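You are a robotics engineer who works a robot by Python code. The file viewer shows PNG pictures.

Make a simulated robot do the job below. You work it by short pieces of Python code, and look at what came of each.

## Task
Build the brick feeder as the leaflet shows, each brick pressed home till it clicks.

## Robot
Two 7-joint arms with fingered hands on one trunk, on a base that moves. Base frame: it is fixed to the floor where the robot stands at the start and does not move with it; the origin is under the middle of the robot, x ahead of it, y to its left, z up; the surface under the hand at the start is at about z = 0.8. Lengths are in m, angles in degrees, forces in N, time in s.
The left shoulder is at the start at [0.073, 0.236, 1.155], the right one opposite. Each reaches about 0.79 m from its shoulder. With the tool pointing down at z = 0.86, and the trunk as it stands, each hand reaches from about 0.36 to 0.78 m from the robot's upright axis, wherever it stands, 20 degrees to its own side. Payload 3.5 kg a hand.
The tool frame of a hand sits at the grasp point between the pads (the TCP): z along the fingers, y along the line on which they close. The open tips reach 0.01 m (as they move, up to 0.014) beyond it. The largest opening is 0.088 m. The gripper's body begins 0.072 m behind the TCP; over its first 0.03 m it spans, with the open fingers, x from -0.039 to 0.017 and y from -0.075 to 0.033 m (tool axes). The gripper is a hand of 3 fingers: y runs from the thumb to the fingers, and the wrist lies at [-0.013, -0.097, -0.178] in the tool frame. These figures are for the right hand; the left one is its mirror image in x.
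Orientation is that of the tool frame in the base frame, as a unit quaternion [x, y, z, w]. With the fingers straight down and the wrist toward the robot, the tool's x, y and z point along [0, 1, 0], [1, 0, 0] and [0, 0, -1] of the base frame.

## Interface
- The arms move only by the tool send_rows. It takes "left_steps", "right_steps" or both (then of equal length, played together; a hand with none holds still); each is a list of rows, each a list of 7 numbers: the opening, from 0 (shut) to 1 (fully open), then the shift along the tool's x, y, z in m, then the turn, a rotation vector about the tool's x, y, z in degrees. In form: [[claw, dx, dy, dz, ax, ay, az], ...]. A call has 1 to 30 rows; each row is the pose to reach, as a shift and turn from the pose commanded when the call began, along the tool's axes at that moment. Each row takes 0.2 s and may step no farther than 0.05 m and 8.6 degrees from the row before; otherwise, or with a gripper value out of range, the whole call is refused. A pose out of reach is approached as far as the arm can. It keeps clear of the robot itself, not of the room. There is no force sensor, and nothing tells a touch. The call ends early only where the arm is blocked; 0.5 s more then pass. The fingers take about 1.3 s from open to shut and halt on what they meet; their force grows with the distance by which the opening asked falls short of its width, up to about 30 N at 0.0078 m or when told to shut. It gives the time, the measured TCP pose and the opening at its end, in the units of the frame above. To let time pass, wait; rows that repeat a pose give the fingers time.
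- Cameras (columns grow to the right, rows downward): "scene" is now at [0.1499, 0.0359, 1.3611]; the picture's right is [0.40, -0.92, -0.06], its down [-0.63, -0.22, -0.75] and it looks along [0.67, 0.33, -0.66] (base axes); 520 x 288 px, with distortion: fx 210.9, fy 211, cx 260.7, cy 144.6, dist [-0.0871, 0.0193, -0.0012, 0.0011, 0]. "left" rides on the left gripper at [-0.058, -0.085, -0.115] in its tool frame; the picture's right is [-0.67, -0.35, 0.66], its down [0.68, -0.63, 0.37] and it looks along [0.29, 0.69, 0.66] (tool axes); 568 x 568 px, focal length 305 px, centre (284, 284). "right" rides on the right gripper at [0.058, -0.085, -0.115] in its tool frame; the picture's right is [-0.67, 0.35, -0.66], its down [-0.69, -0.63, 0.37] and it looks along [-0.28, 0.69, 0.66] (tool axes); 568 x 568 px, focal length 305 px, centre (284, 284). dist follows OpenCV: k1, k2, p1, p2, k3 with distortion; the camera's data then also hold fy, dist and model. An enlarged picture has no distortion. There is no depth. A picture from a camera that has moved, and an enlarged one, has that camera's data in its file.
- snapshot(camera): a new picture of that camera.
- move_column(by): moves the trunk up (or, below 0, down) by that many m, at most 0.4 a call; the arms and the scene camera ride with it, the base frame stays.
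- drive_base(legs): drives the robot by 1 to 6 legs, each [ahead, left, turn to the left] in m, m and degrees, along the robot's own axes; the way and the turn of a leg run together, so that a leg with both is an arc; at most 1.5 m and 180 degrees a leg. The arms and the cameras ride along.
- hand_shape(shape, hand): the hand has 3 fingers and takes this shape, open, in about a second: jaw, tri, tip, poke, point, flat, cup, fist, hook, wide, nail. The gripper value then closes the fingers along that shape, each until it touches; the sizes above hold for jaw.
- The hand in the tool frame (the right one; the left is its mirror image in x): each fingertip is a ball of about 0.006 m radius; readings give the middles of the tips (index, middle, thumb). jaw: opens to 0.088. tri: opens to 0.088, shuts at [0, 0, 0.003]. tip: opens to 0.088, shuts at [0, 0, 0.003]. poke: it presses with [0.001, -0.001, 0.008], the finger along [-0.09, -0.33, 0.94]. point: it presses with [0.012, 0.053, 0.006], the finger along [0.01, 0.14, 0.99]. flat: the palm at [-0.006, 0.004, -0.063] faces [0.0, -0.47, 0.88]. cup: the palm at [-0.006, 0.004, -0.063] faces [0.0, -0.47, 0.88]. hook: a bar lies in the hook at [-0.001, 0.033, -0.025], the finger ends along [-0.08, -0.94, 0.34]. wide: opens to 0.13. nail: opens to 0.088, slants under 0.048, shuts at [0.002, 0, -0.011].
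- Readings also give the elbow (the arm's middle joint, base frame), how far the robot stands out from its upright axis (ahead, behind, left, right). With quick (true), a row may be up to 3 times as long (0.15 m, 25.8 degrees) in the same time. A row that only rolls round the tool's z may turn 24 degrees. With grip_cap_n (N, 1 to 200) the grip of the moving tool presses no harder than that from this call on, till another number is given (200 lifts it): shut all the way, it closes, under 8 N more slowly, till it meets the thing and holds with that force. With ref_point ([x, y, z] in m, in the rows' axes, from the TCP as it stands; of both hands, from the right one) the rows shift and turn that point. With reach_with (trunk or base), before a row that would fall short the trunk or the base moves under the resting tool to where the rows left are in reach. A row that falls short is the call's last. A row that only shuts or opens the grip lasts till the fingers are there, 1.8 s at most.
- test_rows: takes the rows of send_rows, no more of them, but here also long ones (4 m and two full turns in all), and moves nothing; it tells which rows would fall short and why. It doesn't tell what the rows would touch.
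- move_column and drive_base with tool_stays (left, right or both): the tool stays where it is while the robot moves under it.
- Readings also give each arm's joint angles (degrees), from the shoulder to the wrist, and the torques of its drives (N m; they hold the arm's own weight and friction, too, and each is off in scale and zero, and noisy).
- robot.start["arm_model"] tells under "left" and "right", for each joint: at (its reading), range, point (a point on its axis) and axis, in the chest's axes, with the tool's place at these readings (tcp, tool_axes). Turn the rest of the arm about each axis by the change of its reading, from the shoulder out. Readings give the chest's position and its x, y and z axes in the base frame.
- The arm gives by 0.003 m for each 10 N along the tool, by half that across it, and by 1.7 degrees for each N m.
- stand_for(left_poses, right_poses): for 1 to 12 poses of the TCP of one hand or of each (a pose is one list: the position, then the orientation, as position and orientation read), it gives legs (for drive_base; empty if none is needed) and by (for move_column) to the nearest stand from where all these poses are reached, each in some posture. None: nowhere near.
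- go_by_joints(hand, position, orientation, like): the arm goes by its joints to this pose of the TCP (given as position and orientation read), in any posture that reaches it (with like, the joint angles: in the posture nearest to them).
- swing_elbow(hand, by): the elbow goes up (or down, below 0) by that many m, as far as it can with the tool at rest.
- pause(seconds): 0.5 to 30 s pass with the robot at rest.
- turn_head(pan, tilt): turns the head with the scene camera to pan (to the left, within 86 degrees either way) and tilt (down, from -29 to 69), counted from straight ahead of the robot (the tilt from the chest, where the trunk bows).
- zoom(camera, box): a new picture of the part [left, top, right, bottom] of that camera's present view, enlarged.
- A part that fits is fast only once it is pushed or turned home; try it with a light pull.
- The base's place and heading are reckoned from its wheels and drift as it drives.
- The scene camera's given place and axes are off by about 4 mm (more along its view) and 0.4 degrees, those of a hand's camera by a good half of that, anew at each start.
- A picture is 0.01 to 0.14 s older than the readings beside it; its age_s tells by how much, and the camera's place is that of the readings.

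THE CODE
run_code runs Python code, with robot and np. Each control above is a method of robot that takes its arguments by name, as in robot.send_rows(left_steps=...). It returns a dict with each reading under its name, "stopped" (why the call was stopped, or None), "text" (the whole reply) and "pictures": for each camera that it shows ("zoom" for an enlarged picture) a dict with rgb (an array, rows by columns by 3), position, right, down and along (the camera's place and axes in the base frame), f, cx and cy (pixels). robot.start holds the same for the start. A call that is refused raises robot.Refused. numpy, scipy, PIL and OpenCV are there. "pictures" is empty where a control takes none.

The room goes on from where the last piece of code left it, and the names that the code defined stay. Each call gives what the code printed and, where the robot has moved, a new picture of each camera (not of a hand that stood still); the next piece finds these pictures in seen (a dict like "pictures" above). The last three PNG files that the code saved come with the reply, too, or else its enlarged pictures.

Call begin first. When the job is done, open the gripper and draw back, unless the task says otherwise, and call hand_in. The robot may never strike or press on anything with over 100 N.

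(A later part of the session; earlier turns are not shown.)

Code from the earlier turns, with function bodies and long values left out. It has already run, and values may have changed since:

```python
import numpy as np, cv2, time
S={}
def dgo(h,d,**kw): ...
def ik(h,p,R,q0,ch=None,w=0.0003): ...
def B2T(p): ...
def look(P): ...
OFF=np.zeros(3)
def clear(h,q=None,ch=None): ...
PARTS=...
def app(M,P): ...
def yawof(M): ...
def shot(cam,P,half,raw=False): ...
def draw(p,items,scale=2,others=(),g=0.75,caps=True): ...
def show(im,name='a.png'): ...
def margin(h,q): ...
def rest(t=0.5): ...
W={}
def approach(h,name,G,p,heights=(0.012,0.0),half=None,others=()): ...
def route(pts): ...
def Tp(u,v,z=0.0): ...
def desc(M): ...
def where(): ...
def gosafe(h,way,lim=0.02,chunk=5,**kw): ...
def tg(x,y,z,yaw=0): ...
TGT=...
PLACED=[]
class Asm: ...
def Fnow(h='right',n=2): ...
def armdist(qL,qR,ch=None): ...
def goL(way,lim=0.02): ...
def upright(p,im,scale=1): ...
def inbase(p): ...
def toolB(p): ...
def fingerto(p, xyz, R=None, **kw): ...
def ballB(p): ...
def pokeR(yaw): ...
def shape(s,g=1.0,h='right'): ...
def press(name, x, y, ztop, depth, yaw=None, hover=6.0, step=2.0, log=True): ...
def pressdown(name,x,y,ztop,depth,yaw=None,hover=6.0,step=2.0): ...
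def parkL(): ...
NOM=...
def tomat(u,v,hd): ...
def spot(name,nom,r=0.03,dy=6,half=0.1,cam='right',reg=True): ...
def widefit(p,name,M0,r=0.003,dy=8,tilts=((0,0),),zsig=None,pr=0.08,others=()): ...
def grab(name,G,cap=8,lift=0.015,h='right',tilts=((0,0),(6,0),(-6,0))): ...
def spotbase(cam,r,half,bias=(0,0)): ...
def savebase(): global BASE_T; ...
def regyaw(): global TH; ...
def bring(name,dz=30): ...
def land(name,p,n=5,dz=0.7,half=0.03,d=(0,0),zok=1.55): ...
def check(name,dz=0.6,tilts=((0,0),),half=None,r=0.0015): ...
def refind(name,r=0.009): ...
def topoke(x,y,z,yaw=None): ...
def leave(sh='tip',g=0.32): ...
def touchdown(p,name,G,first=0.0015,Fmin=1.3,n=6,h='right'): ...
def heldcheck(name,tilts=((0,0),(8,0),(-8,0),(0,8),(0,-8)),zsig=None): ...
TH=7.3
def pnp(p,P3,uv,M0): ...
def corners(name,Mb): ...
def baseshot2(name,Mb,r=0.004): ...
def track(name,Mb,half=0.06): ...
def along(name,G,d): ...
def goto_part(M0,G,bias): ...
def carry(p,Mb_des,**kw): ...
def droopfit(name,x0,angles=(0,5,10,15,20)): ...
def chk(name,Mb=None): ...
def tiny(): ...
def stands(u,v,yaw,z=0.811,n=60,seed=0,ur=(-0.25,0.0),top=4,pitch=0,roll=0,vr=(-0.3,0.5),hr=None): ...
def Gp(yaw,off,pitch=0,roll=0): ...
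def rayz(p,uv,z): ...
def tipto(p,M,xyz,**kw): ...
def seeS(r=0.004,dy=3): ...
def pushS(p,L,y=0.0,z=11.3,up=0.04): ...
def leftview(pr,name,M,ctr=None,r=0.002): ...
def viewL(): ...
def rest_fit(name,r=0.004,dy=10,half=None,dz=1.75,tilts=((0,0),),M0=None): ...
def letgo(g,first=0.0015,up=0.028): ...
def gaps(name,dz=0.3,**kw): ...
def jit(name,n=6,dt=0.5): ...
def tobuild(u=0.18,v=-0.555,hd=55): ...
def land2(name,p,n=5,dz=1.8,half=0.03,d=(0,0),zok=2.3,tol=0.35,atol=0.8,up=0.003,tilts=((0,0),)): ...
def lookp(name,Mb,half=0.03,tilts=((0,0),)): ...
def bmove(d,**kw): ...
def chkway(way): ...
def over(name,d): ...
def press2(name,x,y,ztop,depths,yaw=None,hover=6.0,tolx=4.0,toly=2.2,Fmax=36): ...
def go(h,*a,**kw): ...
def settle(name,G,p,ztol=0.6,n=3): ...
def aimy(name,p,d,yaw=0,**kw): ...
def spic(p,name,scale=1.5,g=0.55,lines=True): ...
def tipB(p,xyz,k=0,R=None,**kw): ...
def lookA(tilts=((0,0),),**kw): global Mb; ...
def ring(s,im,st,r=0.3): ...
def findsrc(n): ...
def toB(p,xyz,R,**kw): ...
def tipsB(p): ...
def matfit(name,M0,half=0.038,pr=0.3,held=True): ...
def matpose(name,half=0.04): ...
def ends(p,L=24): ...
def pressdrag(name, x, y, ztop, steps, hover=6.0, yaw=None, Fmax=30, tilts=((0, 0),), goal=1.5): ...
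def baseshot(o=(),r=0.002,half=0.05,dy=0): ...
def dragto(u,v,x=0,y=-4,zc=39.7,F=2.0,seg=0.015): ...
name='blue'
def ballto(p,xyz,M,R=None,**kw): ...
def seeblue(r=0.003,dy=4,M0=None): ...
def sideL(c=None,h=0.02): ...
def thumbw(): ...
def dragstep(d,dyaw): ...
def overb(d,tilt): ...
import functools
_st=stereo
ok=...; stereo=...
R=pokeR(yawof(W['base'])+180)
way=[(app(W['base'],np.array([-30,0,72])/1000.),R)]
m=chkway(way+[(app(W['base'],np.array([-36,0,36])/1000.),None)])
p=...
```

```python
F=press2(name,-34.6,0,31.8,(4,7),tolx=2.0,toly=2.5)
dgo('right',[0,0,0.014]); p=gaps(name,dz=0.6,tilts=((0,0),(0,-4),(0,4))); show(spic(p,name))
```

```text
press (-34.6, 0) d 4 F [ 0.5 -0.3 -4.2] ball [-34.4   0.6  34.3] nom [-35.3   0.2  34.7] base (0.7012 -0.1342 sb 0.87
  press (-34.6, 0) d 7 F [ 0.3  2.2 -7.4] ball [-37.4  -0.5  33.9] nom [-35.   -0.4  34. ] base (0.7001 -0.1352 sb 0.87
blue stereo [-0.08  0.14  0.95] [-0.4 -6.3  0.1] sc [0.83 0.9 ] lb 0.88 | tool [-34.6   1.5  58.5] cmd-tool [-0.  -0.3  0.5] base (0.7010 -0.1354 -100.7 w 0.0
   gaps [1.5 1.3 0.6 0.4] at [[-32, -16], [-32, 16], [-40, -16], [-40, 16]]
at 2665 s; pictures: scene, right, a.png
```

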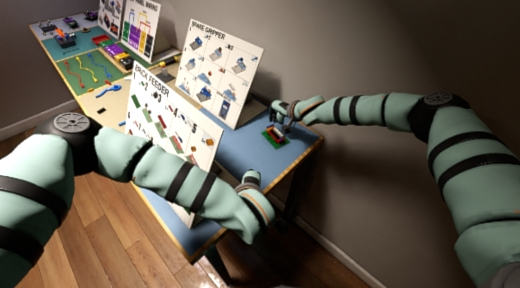

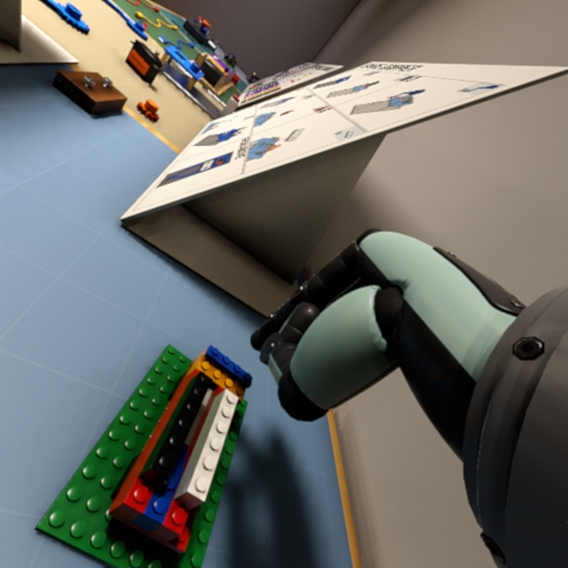

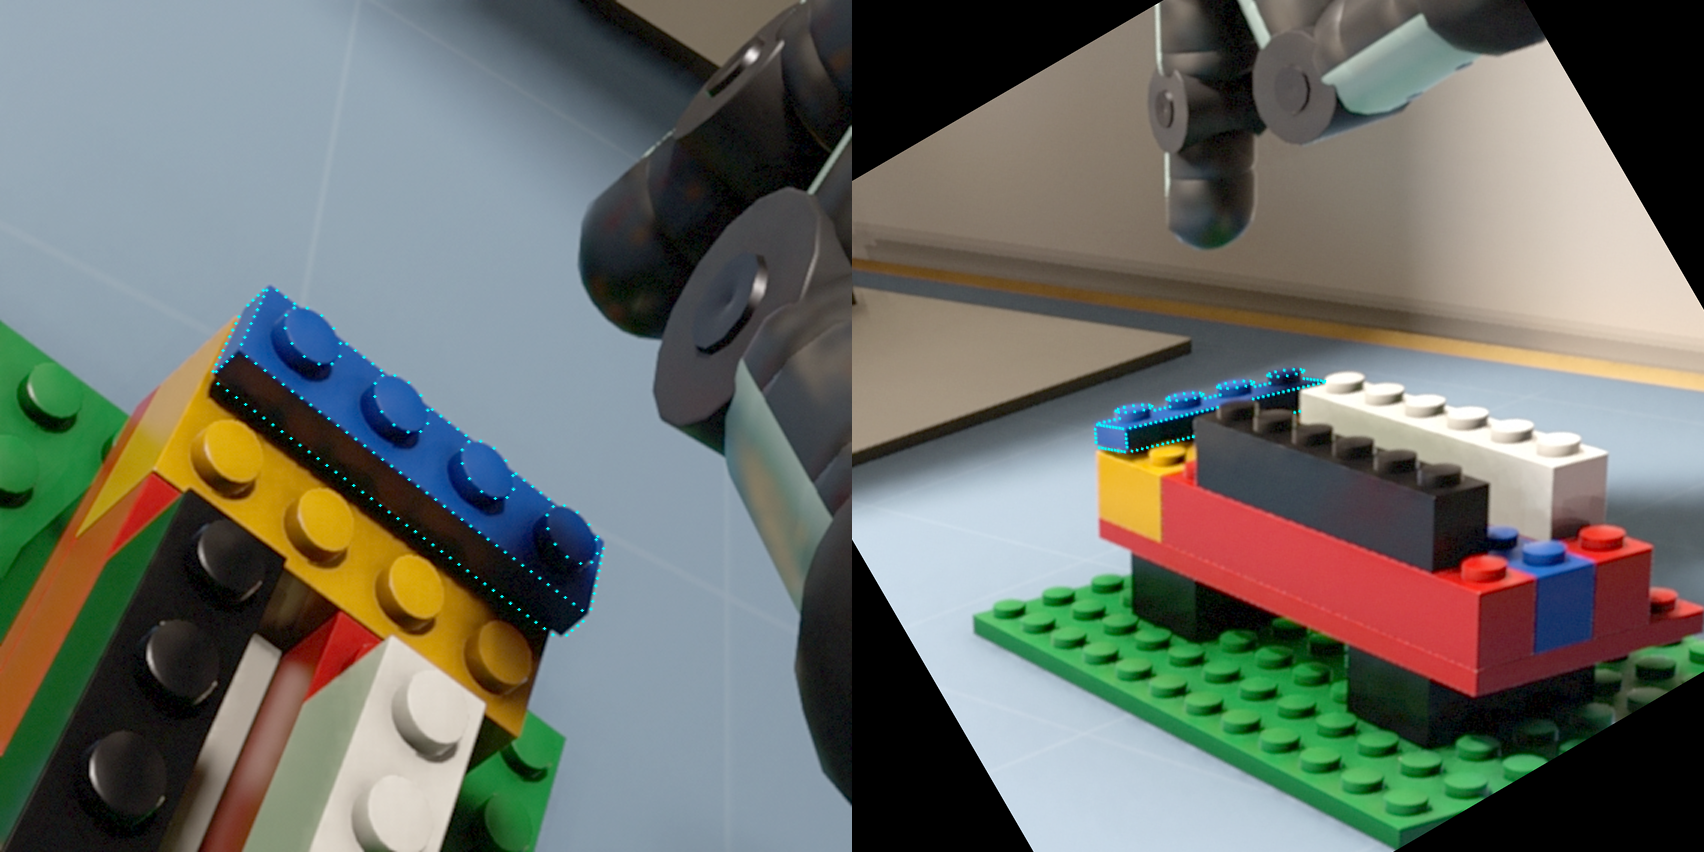

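```python
W[name]=p['M']
p=pressdrag(name,-34.6,0,30.4,[(3,0,0),(6,1.2,0),(8,2.2,0),(10,3.0,0)],goal=0)
dgo('right',[0,0,0.014]); p=gaps(name,dz=0.4,tilts=((0,0),(0,-4),(0,4))); show(spic(p,name))
```

```text
[3. 0. 0.] F(base axes) [ 0.6  0.8 -3. ] ball [-35.3  -0.8  33.8] nom [-34.2  -0.2  35.1] part [ 1.01 -0.05  1.06] [-0.8 -4.7 -0. ] [0.6  0.82] (0.7021 -0.1344
   [6.  1.2 0. ] F(base axes) [-0.2 -0.3 -7.8] ball [-34.9   1.3  34.2] nom [-33.   -0.4  35.1] part [ 1.81 -0.36  1.12] [-1.6 -3.3 -1. ] [0.6  0.79] (0.7016 -0.1339
   [8.  2.2 0. ] F(base axes) [ -0.5   0.2 -12. ] ball [-34.    0.4  34.3] nom [-32.9  -0.5  34.6] part [ 1.14 -0.23  0.8 ] [-1.9 -1.9  0.3] [0.6 0.8] (0.7002 -0.1358
right at [ 0.6417 -0.0301  0.8372] err mm [-1.1  1.   8.1] deg [ 0.72 -0.15  0.13] w 0.0 elbow [0.6379, -0.4306, 1.1191]
   [10.  3.  0.] F(base axes) [  2.6  -0.2 -16.3] ball [-34.5   0.4  34.1] nom [-33.5  -0.4  34.4] part [0.08 0.08 0.09] [-1.3 -4.2 -0.3] [0.67 0.87] (0.7006 -0.1360
blue stereo [ 0.18 -0.04  0.2 ] [-0.6 -2.1  0.4] sc [0.89 0.92] lb 0.87 | tool [-34.7   2.3  58.2] cmd-tool [0.1 0.2 0.4] base (0.6999 -0.1377 -100.7 w 0.0
   gaps [ 0.5  0.2  0.2 -0.1] at [[-32, -16], [-32, 16], [-40, -16], [-40, 16]]
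at 2680 s; pictures: scene, a.png
```

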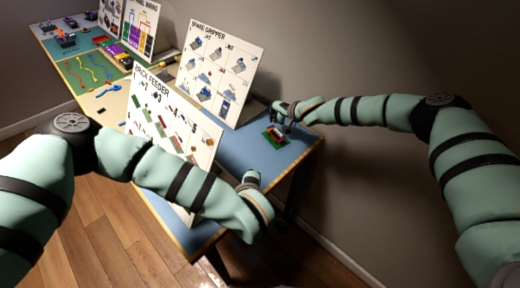

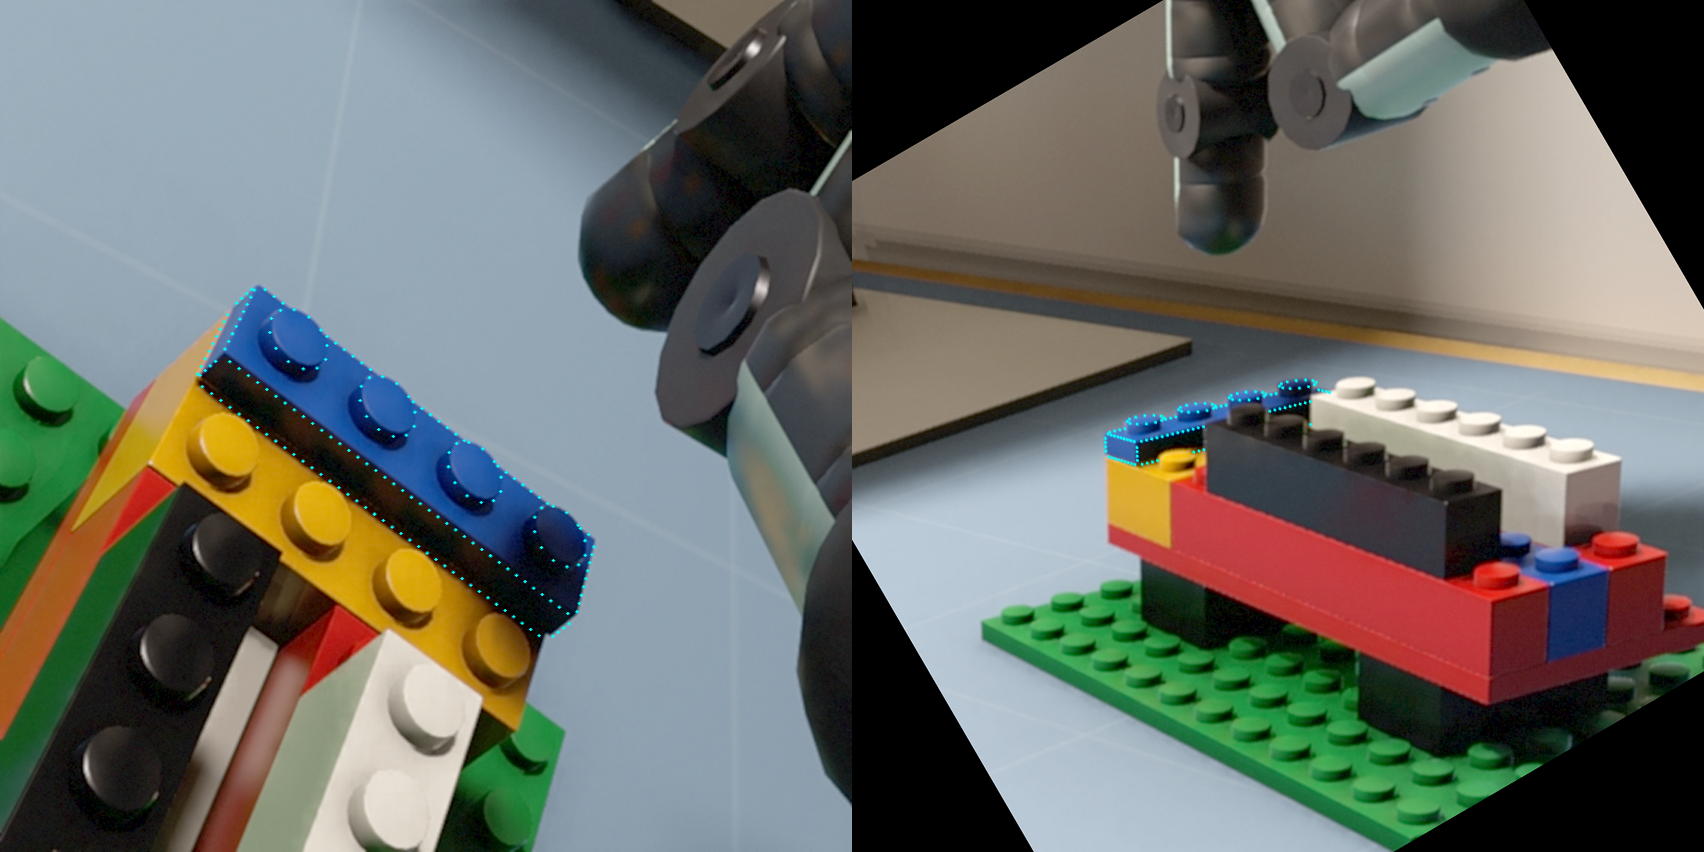

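```python
W[name]=p['M']
p=pressdrag(name,-34.3,-8,30.2,[(5,1.0,0),(9,2.6,0),(12,3.4,0)],goal=0)
dgo('right',[0,0,0.004]); W[name]=W['base']@tg(0,0,0.1)@TGT[name]
p=pressdrag(name,-34.3,7.5,30.2,[(5,1.0,0),(9,2.6,0),(11,3.2,0)],goal=0)
dgo('right',[0,0,0.014]); p=gaps(name,dz=0.2,tilts=((0,0),(0,-3),(0,3))); show(spic(p,name,lines=False))
```

```text
[5. 1. 0.] F(base axes) [-0.   1.3 -8. ] ball [-33.4 -10.2  34.2] nom [-32.6 -10.1  34.6] part [ 0.26  0.08 -0.13] [-1.6 -1.4 -1. ] [0.42 0.84] (0.7001 -0.1374
right at [ 0.6328 -0.0306  0.8356] err mm [-0.9  1.4  7.1] deg [ 0.39 -0.15  0.12] w 0.0 elbow [0.6364, -0.4339, 1.1158]
   [9.  2.6 0. ] F(base axes) [  3.2  -0.1 -13. ] ball [-33.8  -9.7  33.4] nom [-32.4 -10.1  33.2] part [0.2  0.03 0.28] [-0.3 -0.7 -0.2] [0.44 0.92] (0.7008 -0.1370
right at [ 0.6327 -0.0307  0.8353] err mm [-0.9  2.1  9.8] deg [0.52 0.07 0.16] w 0.0 elbow [0.639, -0.4324, 1.1103]
   [12.   3.4  0. ] F(base axes) [  3.7  -0.2 -18.5] ball [-33.7  -9.9  32.7] nom [-32.3 -10.1  32.8] part [0.14 0.06 0.2 ] [-0.5 -0.8 -0.1] [0.39 0.9 ] (0.7009 -0.1367
base moved [-2.9 -7.8 -0.1] [0.67 0.7  0.87 0.72 0.66 0.46 0.44]
   [5. 1. 0.] F(base axes) [-1.3  1.1 -6.7] ball [-33.7   6.7  34.6] nom [-32.7   6.5  35. ] part [-12.04   1.46  -3.16] [ 0.3  1.1 -0.8] [0.36 0.45] (0.6988 -0.1445
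right at [ 0.6483 -0.0403  0.8376] err mm [-1.1  1.3  7.2] deg [ 0.37 -0.07 -0.13] w 0.0 elbow [0.6464, -0.4422, 1.1197]
base moved [-2.7 -7.7  0.7] [0.7  0.87 0.87 0.73 0.7  0.4  0.49]
   [9.  2.6 0. ] F(base axes) [  4.9   0.5 -14.7] ball [-32.9   6.4  35.4] nom [-40.4   7.   34.8] part [-11.74   1.02  -3.1 ] [ 0.4  1.4 -1.2] [0.38 0.45] (0.6960 -0.1518
right at [ 0.6467 -0.0414  0.8376] err mm [-2.7  0.8  9.2] deg [0.27 0.03 0.01] w 0.0 elbow [0.6471, -0.4381, 1.1238]
   [11.   3.2  0. ] F(base axes) [  2.4   1.8 -17.3] ball [-32.8   6.1  34.5] nom [-38.8   6.9  34.6] part [-11.73   1.46  -3.04] [ 0.1  2.1 -0.7] [0.37 0.47] (0.6954 -0.1520
blue stereo [0.24 0.02 0.03] [ 0.1 -1.2 -0.6] sc [0.95 0.94] lb 0.87 | tool [-40.5  10.1  59.2] cmd-tool [ 0.1 -0.2  0.4] base (0.6959 -0.1525 -102.5 w 0.0
   gaps [ 0.1  0.1 -0.1  0. ] at [[-32, -16], [-32, 16], [-40, -16], [-40, 16]]
at 2706 s; pictures: scene, right, a.png
```

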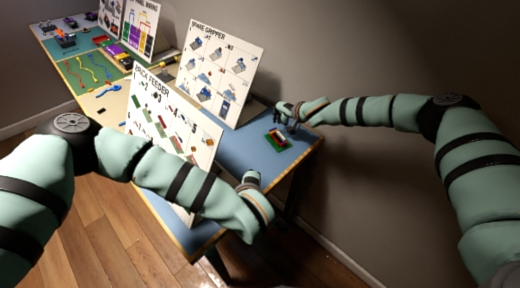

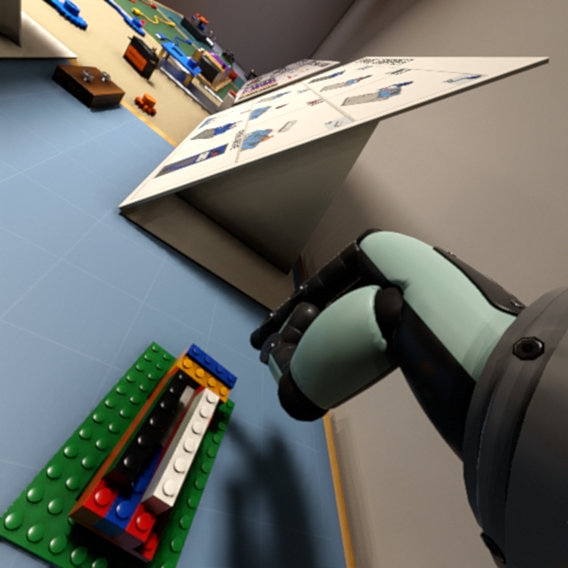

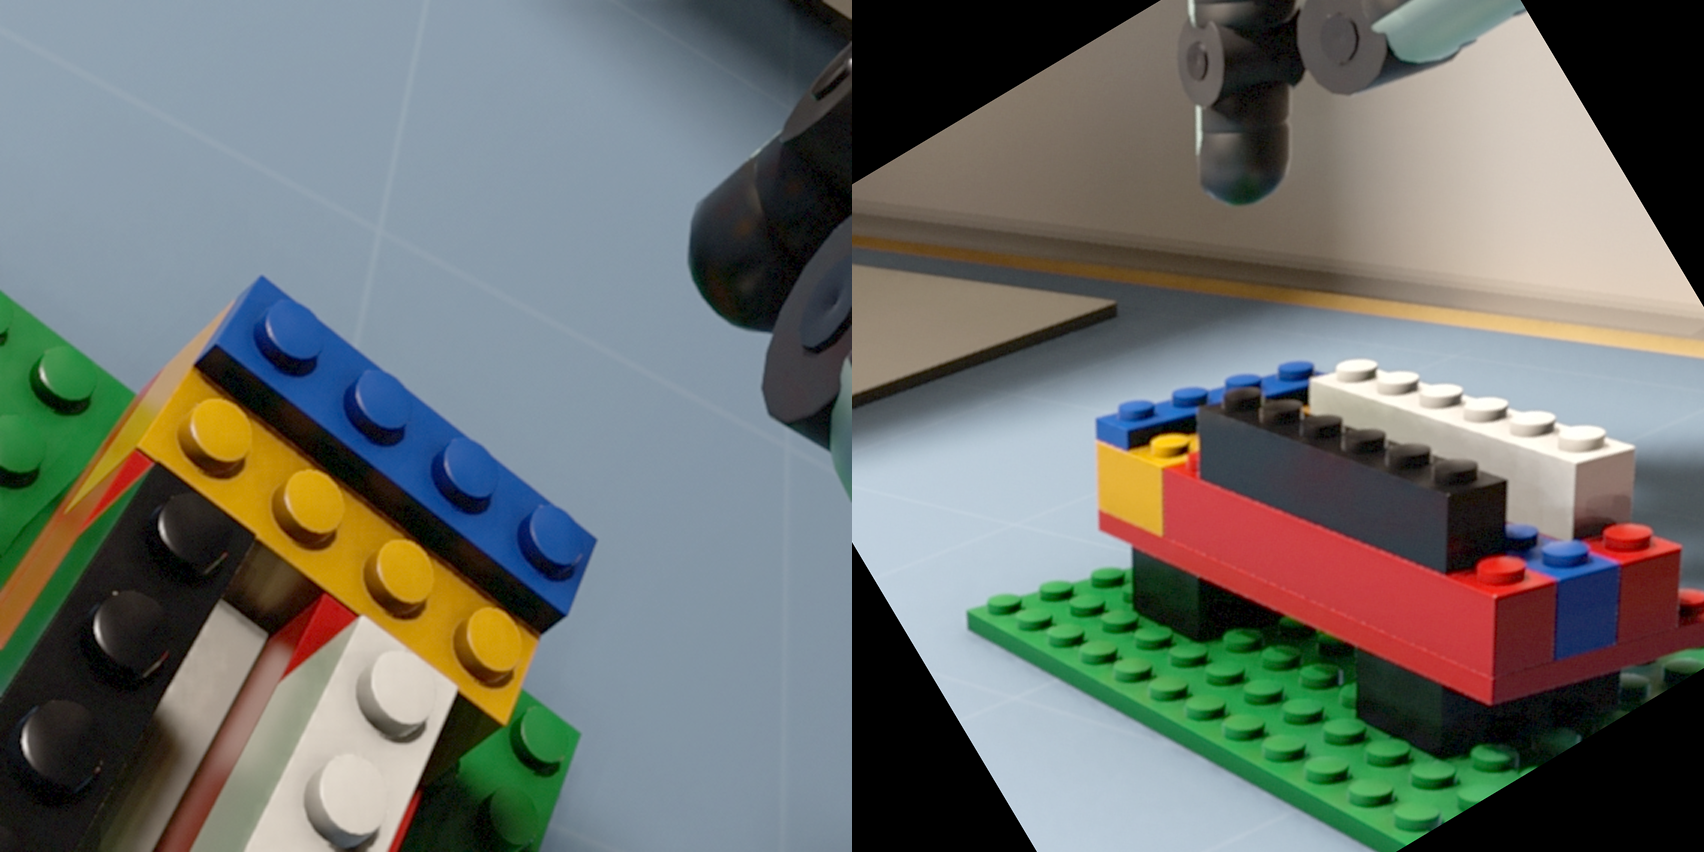

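```python
PLACED.append('blue'); ASM=Asm(); savebase()
p=dragto(0.699,-0.122,x=-4,zc=37.5,F=1.8); savebase(); show(draw(p,[(ASM,W['base'])],1,g=0.6))
name='or13'
for roll in (0,5,10):
    Td=W['base']@TGT[name]@Gp(0,(0,0,0.0115),0,roll); q,e=ik('right',Td[:3,3],Td[:3,:3],[75,25,-70,60,65,-100,150])
    print(roll,np.round(q),round(e,4),round(margin('right',q)),clear('right',q),round(armdist(np.array(S['left_joint angles']),q),3))
stands(0.295,0.684,4,ur=(-0.28,-0.1),vr=(0.0,0.4),hr=(-40,10),n=50,roll=5)
```

```text
BASE_T [   0.6959   -0.1525 -102.5014]
down 2 [-0.1  0.9 -2.3] [-3.3 -3.9 35.7] T(0.6949 -0.1525 0.8005) yawT -102.72 pitch 0.00 roll 0.00
base moved [-0.9 -3.3 -0.6] [0.63 0.83 0.83 0.67 0.63 0.49 0.47]
   T(0.6957 -0.1424 0.8000) yawT -102.86 pitch 0.00 roll 0.00 [-4.9 -4.2 34.8] [-0.2 -0.8 -1.5] sb 0.83
   T(0.6997 -0.1280 0.8006) yawT -103.21 pitch 0.00 roll 0.00 [-4.5 -3.5 35.5] [ 0.2  0.1 -1. ] sb 0.83
   T(0.6987 -0.1244 0.8002) yawT -103.13 pitch 0.00 roll 0.00 [-4.5 -4.5 35.2] [ 0.6  1.4 -1.8] sb 0.84
T(0.6988 -0.1227 0.8009) yawT -103.45 pitch 0.00 roll 0.00
BASE_T [   0.6988   -0.1227 -103.4498]
0 [  76.   25.  -69.   53.   80. -116.  153.] 0.0 19 {'BF': (0.101, 'wrist'), 'SG': (0.079, 'cam'), 'wall': (0.086, 'palm')} 0.078
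5 [  74.   28.  -69.   60.   77. -115.  157.] 0.0 15 {'BF': (0.098, 'wrist'), 'SG': (0.09, 'cam'), 'wall': (0.088, 'palm')} 0.069
10 [  72.   31.  -69.   66.   74. -112.  161.] 0.0 11 {'BF': (0.096, 'wrist'), 'SG': (0.101, 'cam'), 'wall': (0.089, 'palm')} 0.057
(array([ -0.27,   0.96, -19.29]), 53, array([ 69.,  33., -69.,  67.,  70., -50.,  46.]), {})
(array([ -0.18,   1.06, -35.3 ]), 52, array([ 68.,  29., -64.,  66.,  79., -51.,  24.]), {})
(array([ -0.28,   1.02, -10.67]), 49, array([ 62.,  49., -64.,  73.,  74., -47.,  42.]), {})
(array([ -0.28,   0.93, -11.58]), 45, array([ 61.,  39., -59.,  77.,  63., -58.,  55.]), {})
at 2726 s; pictures: scene, right, a.png
```

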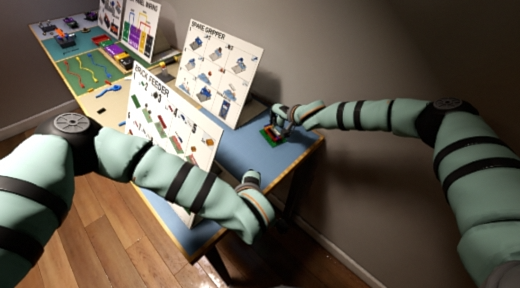

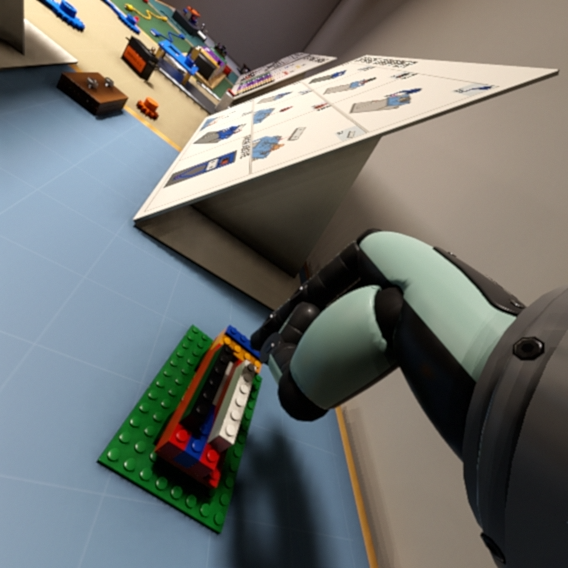

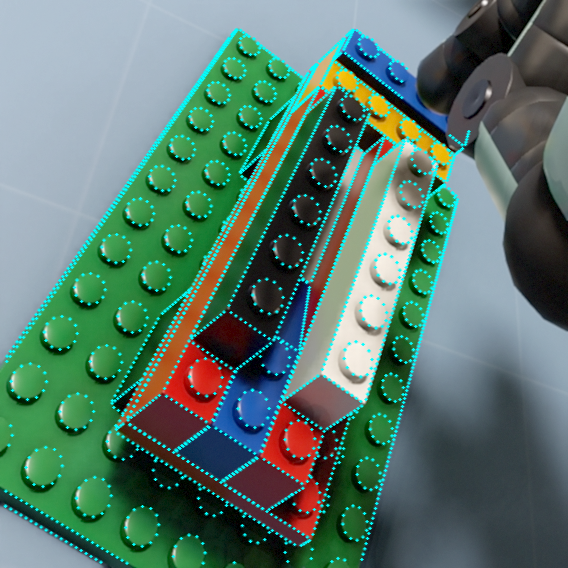

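```python
R=pokeR(yawof(W['base'])+180)
p=baseshot(); fingerto(p,(36,-26,60),R,step=0.015); p=baseshot(); fingerto(p,(36.5,-25,22),R,step=0.008); p=baseshot(); print(np.round(ballB(p),1),desc(W['base']))
for k in range(6):
    bmove((0,3,0)); p=baseshot(dy=2); print(np.round(ballB(p),1),desc(W['base']))
    if yawof(W['base'])-TH>-95.5: break
bmove((0,-4,0)); dgo('right',[0,0,0.04],step=0.01); p=baseshot(); savebase()
```

```text
[ 38.5 -24.1  20.8] T(0.6996 -0.1235 0.7998) yawT -103.64 pitch 0.00 roll 0.00
[ 38.  -21.4  20.4] T(0.7005 -0.1236 0.7997) yawT -103.23 pitch 0.00 roll 0.00
[ 37.7 -21.2  20.6] T(0.7012 -0.1241 0.7996) yawT -101.74 pitch 0.00 roll 0.00
[ 37.5 -21.4  20.2] T(0.7035 -0.1236 0.8006) yawT -99.74 pitch 0.00 roll 0.00
[ 36.6 -21.2  20.4] T(0.7052 -0.1234 0.8000) yawT -98.12 pitch 0.00 roll 0.00
[ 36.5 -21.3  20.7] T(0.7064 -0.1237 0.7992) yawT -96.75 pitch 0.00 roll 0.00
base moved [ 3.  -0.9  0.9] [0.55 0.77 0.77 0.59 0.6  0.48 0.39]
[ 36.4 -21.3  19.9] T(0.7093 -0.1247 0.8000) yawT -95.05 pitch 0.00 roll 0.00
BASE_T [  0.7084  -0.1241 -94.872 ]
at 2738 s; pictures: scene, right, 5343_zoom.png, 5347_zoom.png, 5352_zoom.png
```

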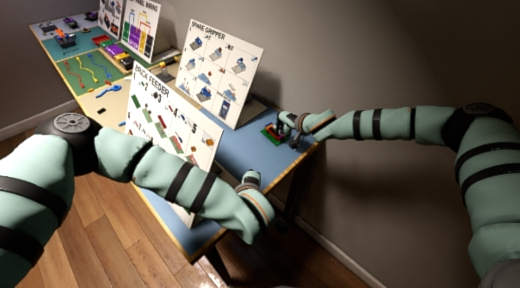

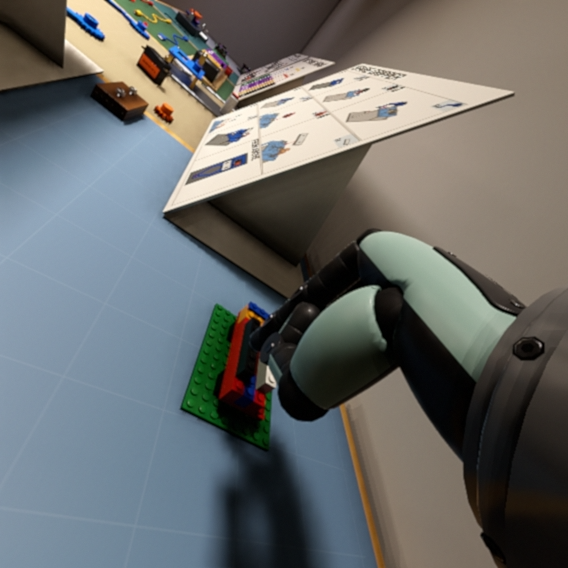

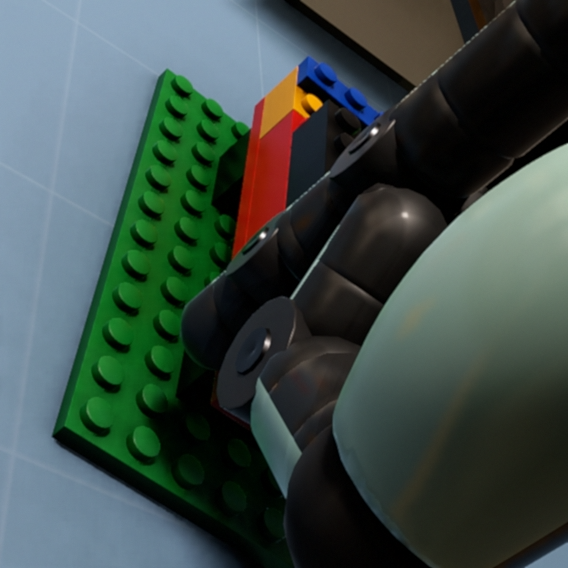

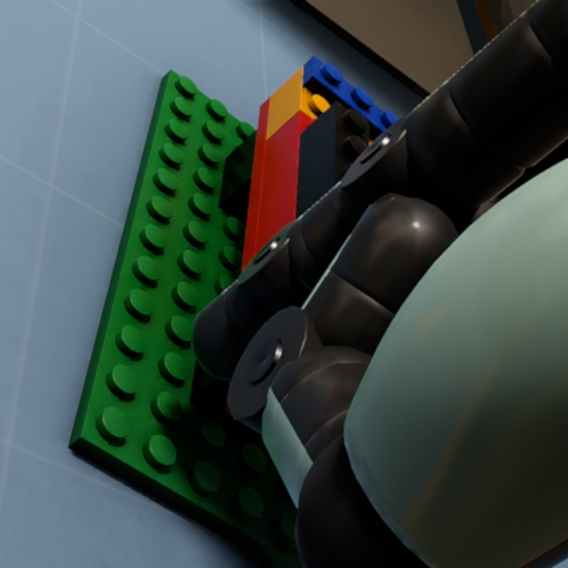

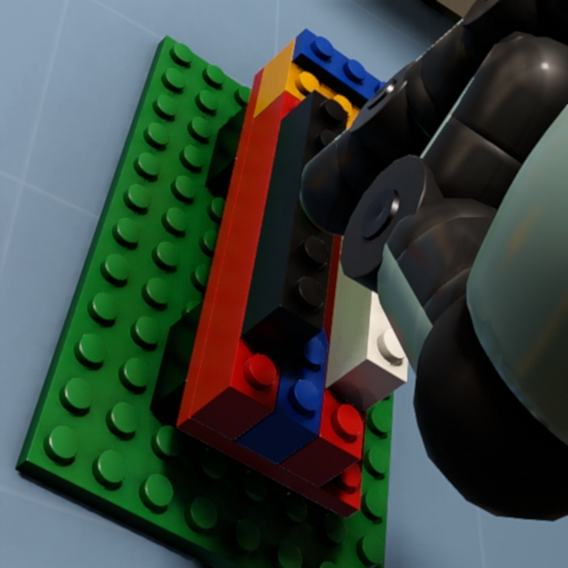

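```python
ok=leave('tip',0.40); print(ok)
if ok:
    tomat(-0.2,0.97,-22); look(Tp(0.30,0.68,0.8)); print(where())
    p=spot(name,NOM[name],cam='scene',reg=False,half=0.09,r=0.04); print(B2T(W[name][:3,3])-OFF)
    show(draw(p,[(PARTS[name],W[name])],1,g=0.7))
```

```text
plan q [ 108.   57. -110.   94.   81.  -50.   85.] err 0.0 {'SG': (0.126, 'palm'), 'wall': (0.058, 'upper'), 'BF': (0.125, 'cam')}
arrived q [113.0, 56.2, -117.6, 95.4, 81.7, -45.1, 86.8] {'BF': (0.125, 'cam'), 'SG': (0.13, 'palm'), 'wall': (0.072, 'upper')}
ikerr 0.000 leaf 0.091 table 0.095 arm 0.054 trunk 0.005 margin 10 [ 87. 114. -39. 126. 141. -93.  58.]
left arrived [76.8, 113.6, -28.4, 124.6, 141.7, -92.8, 57.6] [0.15  0.381 0.358]
plan q [ 133.   63. -116.  101.  107.  -63.   83.] err 0.0 {'BF': (0.127, 'cam'), 'SG': (0.133, 'fing'), 'wall': (0.105, 'upper')}
arrived q [133.7, 63.9, -116.1, 101.9, 107.2, -63.4, 83.8] {'wall': (0.117, 'upper')}
plan q [ 151.   60. -119.  117.  117.  -74.  110.] err 0.0 {'wall': (0.132, 'upper'), 'BF': (0.149, 'thumb')}
True
base T [-0.2117 -0.5189] 54.5 None
base T [-0.2327 -0.5266] 3.7 None
Traceback (most recent call last):
  File "code314", line 3, in <module>
    tomat(-0.2,0.97,-22); look(Tp(0.30,0.68,0.8)); print(where())
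    ~~~~~^^^^^^^^^^^^^^^
  File "code41", line 8, in route
    for u,v,hd in pts: drive(u+OFF[0],v+OFF[1],hd)
                       ~~~~~^^^^^^^^^^^^^^^^^^^^^^
Refused: 1.531266554931515 is not a number from -1.5 to 1.5
at 2765 s; pictures: scene, right, left
```

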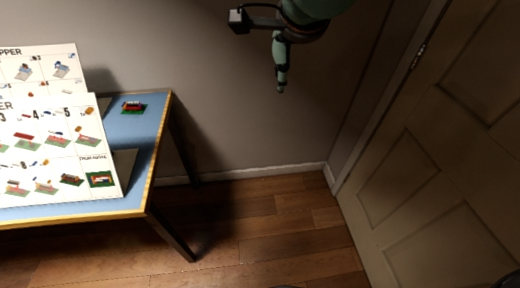

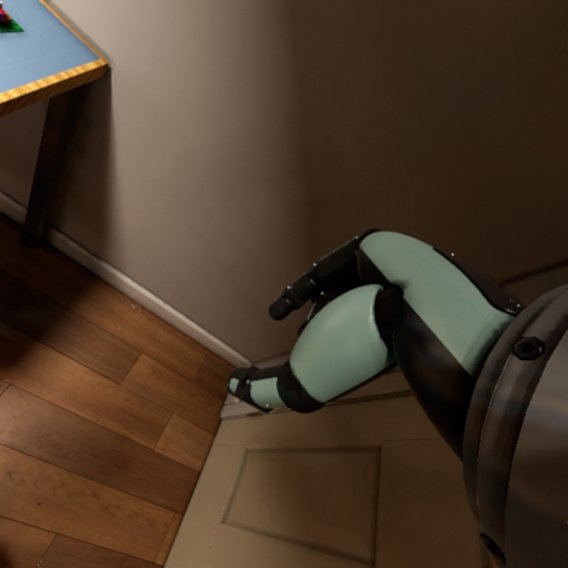

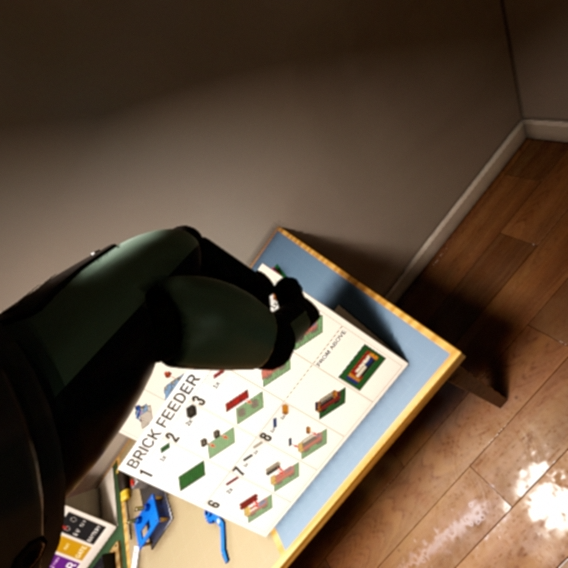

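```python
route([(-0.16,-0.12,0)]); look(Tp(0.33,-0.05,0.88))
a=shot('scene',Tp(0.315,-0.115,0.87),0.05); b=shot('scene',Tp(0.315,-0.0,0.87),0.05); c=shot('scene',Tp(0.315,0.11,0.87),0.06)
show(np.vstack([cv2.resize(x['rgb'],None,fx=2,fy=2,interpolation=cv2.INTER_CUBIC) for x in (a,b,c)]))
```

```text
base T [-0.2249 -0.0806] -0.2 None
at 2770 s; pictures: scene, right, left, a.png
```

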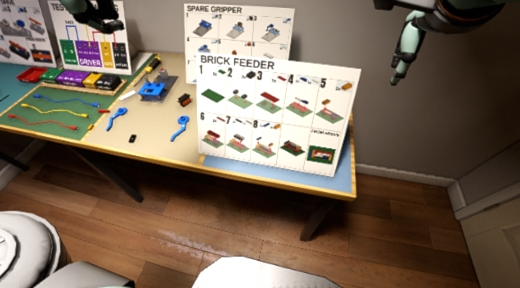

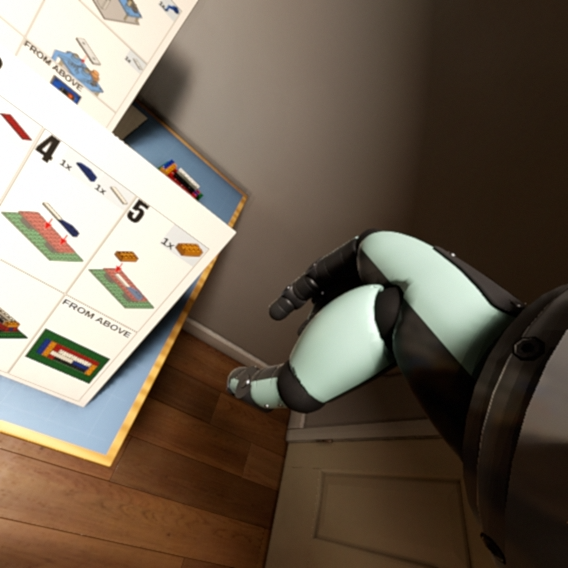

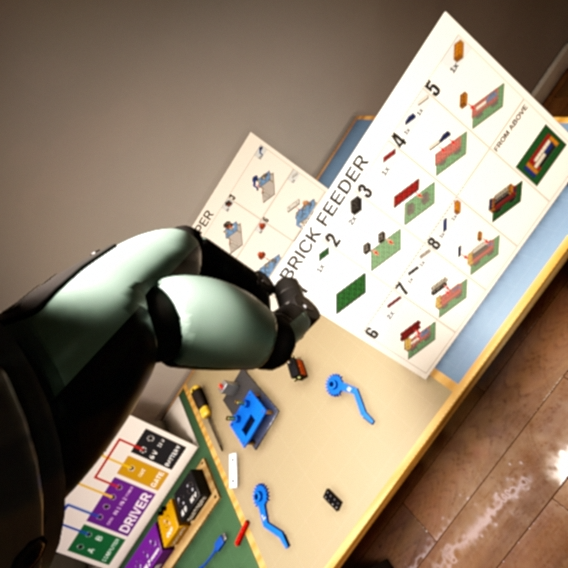

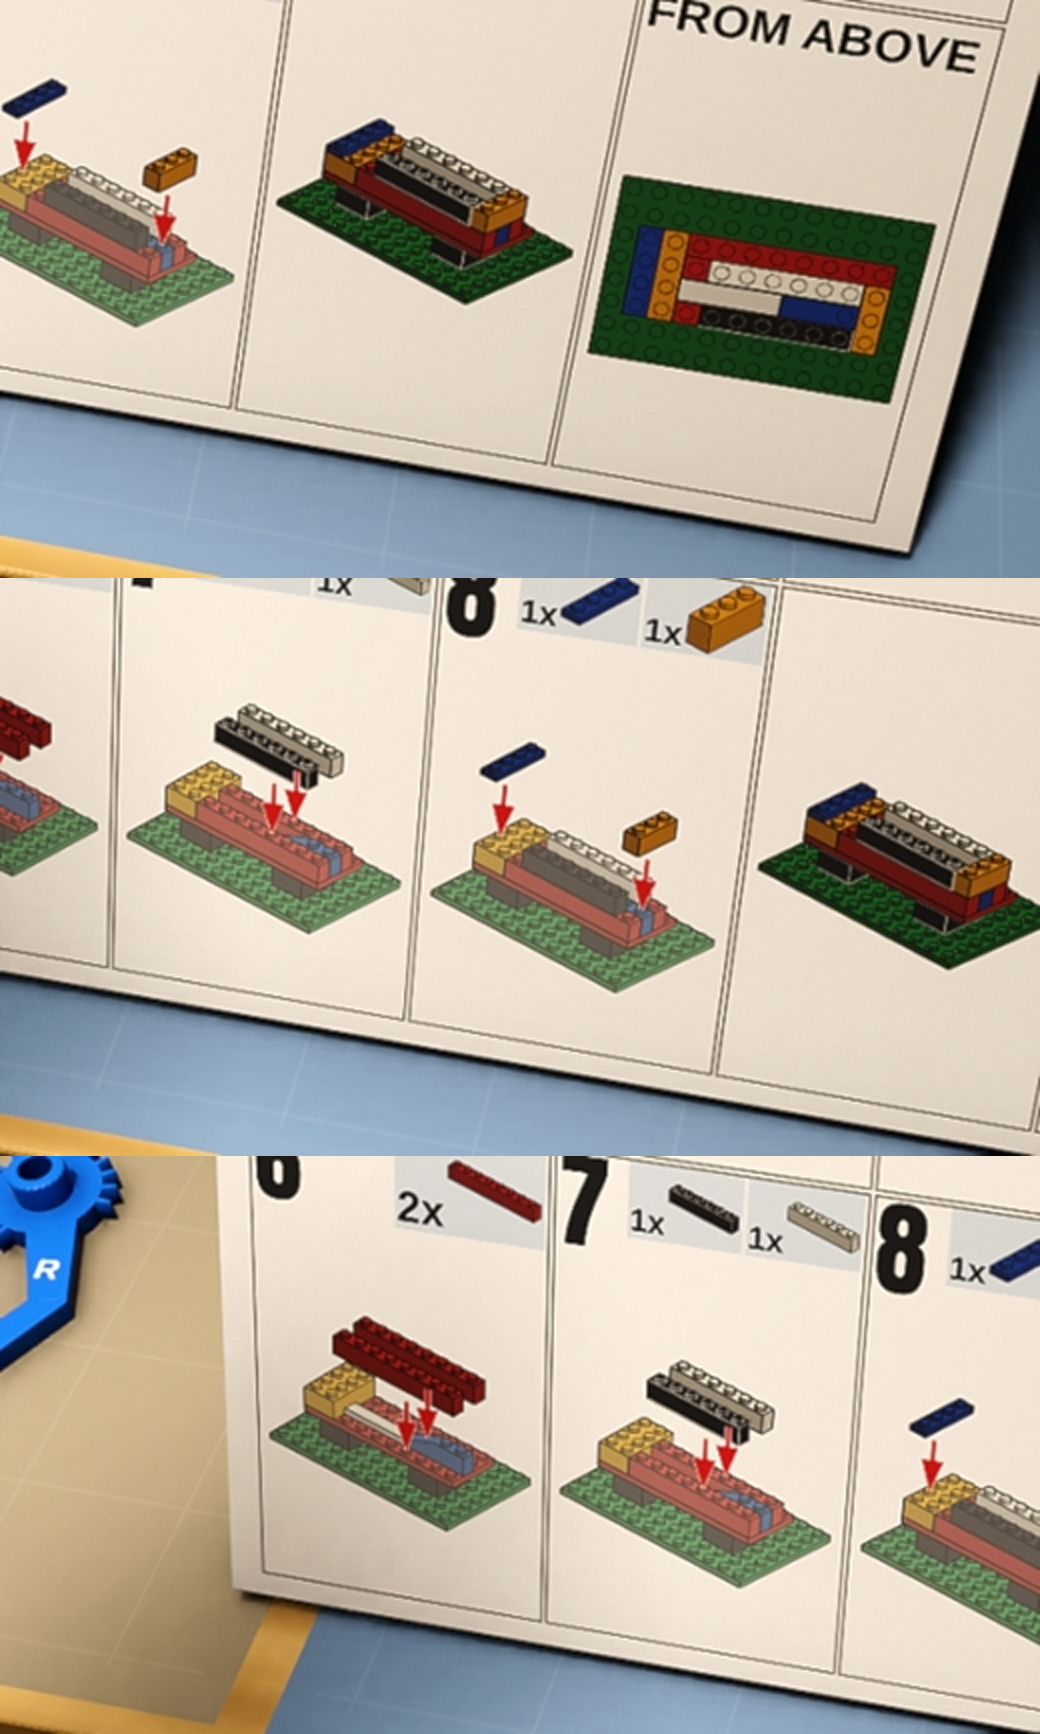

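```python
route([(-0.17,0.97,-22),(-0.2,0.97,-22)]); look(Tp(0.30,0.68,0.8)); print(where())
p=spot(name,NOM[name],cam='scene',reg=False,half=0.12,r=0.05); print(B2T(W[name][:3,3])-OFF)
show(cv2.resize(draw(p,[(PARTS[name],W[name])],1,g=0.7),None,fx=2,fy=2))
```

```text
base T [-0.2305  1.0168] -23.7 None
base T [-0.2635  1.0095] -21.6 None
(array([-0.1952,  0.9714]), np.float64(-21.6))
or13 T(0.3094 0.6405 0.8000) yawT 4.25 pitch 0.00 roll 0.00 {'n': 153, 'inl': 136, 'rms': 0.57, 'sig': array([0.31, 0.19, 1.35])} [0.96, 0.96, 0.96, 0.96, 0.96]
[0.3094 0.6405 0.8   ]
at 2781 s; pictures: scene, right, left, a.png
```

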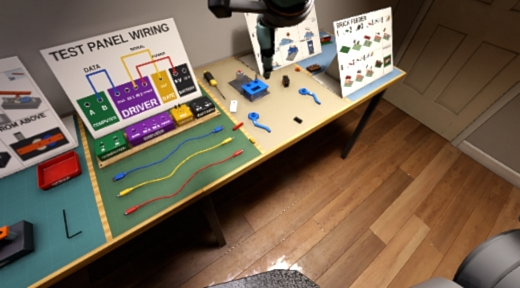

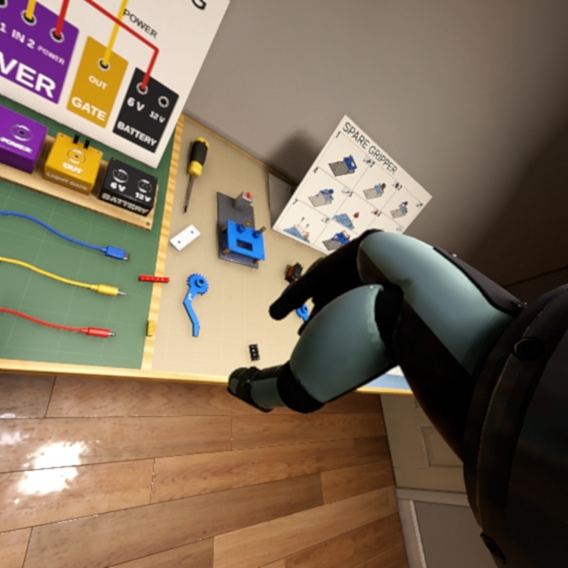

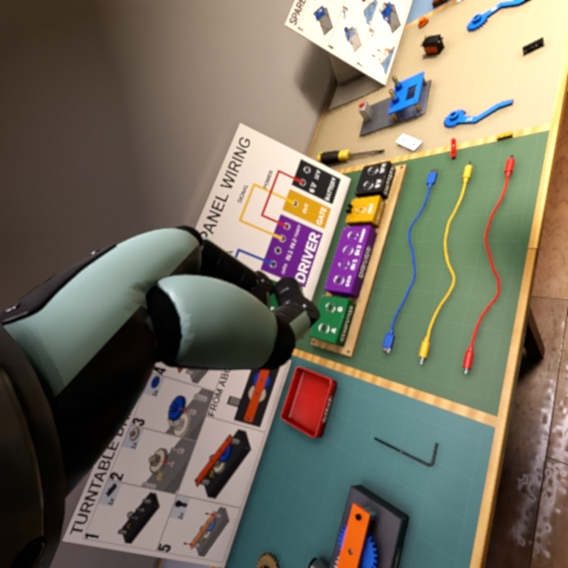

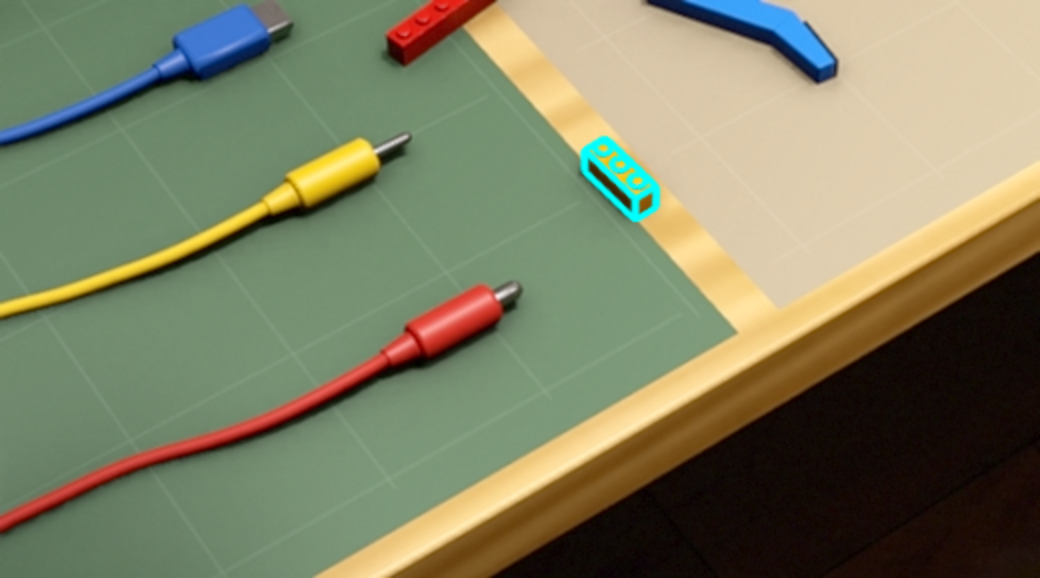

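```python
p=spot(name,NOM[name],cam='scene',reg=True,half=0.12,r=0.05)
G=Gp(0,(0,-0.0011,0.0116),-1.0,5)
Td=W[name]@G; P=Td[:3,3]
way=[(P+[0,0,0.25],Td[:3,:3]),(P+[0,0,0.06],None)]
chkway(way+[(P,None)])
if gosafe('right',way):
    p=spot(name,NOM[name],r=0.015,half=0.05)
    p=approach('right',name,G,p,(0.03,0.012,0.0)); p=settle(name,G,p,ztol=0.5); print(desc(W[name]))
    show(draw(p,[(PARTS[name],W[name])],1,g=0.7))
```

```text
or13 T(0.3095 0.6405 0.8000) yawT 4.26 pitch 0.00 roll 0.00 {'n': 153, 'inl': 137, 'rms': 0.55, 'sig': array([0.31, 0.18, 1.33])} [0.96, 0.96, 0.96, 0.96, 0.96]
OFF [-0.0539 -0.0055  0.    ]
armdist 0.304 margin 27 [  87.   46. -105.   80.   69.  -24.   60.]
plan q [  87.   46. -105.   80.   69.  -24.   60.] err 0.0 {}
plan q [  94.   50. -107.   87.   78.  -28.   57.] err 0.0 {}
arrived q [95.7, 51.0, -107.9, 88.1, 76.6, -27.5, 59.1] {}
or13 T(0.2908 0.6838 0.8000) yawT 4.70 pitch 0.00 roll 0.00 {'n': 153, 'inl': 146, 'rms': 0.55, 'sig': array([0.08, 0.05, 0.36])} [0.84, 0.84, 0.84, 0.84, 0.84]
OFF [-0.0582 -0.0057  0.    ]
or13 T(0.2945 0.6841 0.7999) yawT 4.96 pitch 0.00 roll 0.00 {'n': 133, 'inl': 127, 'rms': 0.47, 'sig': array([0.2 , 0.08, 0.32, 0.22])} [0.82, 0.82, 0.82]
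  dz 0.03 err mm [-1.42  0.95 30.2 ] deg [-0.04 -0.03 -0.5 ] {}
or13 T(0.2946 0.6838 0.7997) yawT 4.92 pitch 0.00 roll 0.00 {'n': 132, 'inl': 126, 'rms': 0.53, 'sig': array([0.25, 0.08, 0.34, 0.19])} [0.84, 0.84, 0.84]
  dz 0.012 err mm [ 1.15  0.48 11.82] deg [-0.04  0.06  0.05] {}
or13 T(0.2943 0.6842 0.7999) yawT 5.04 pitch 0.00 roll 0.00 {'n': 149, 'inl': 137, 'rms': 0.57, 'sig': array([0.23, 0.08, 0.31, 0.2 ])} [0.85, 0.85, 0.85]
  dz 0.0 err mm [-0.21 -0.4   0.74] deg [ 0.41 -0.23 -0.12] {}
  settle mm [ 0.67 -0.18 -0.58] deg [ 0.3  -0.25 -0.07]
  settle mm [-0.09  0.92 -0.68] deg [ 0.28 -0.15 -0.14]
  settle mm [-0.48 -0.81  0.82] deg [ 0.38 -0.25 -0.07]
tips [[23.2, -1.8, 8.9], [-24.8, -1.9, 8.8]]
T(0.2943 0.6841 0.8001) yawT 5.08 pitch 0.00 roll 0.00
at 2794 s; pictures: scene, right, a.png
```

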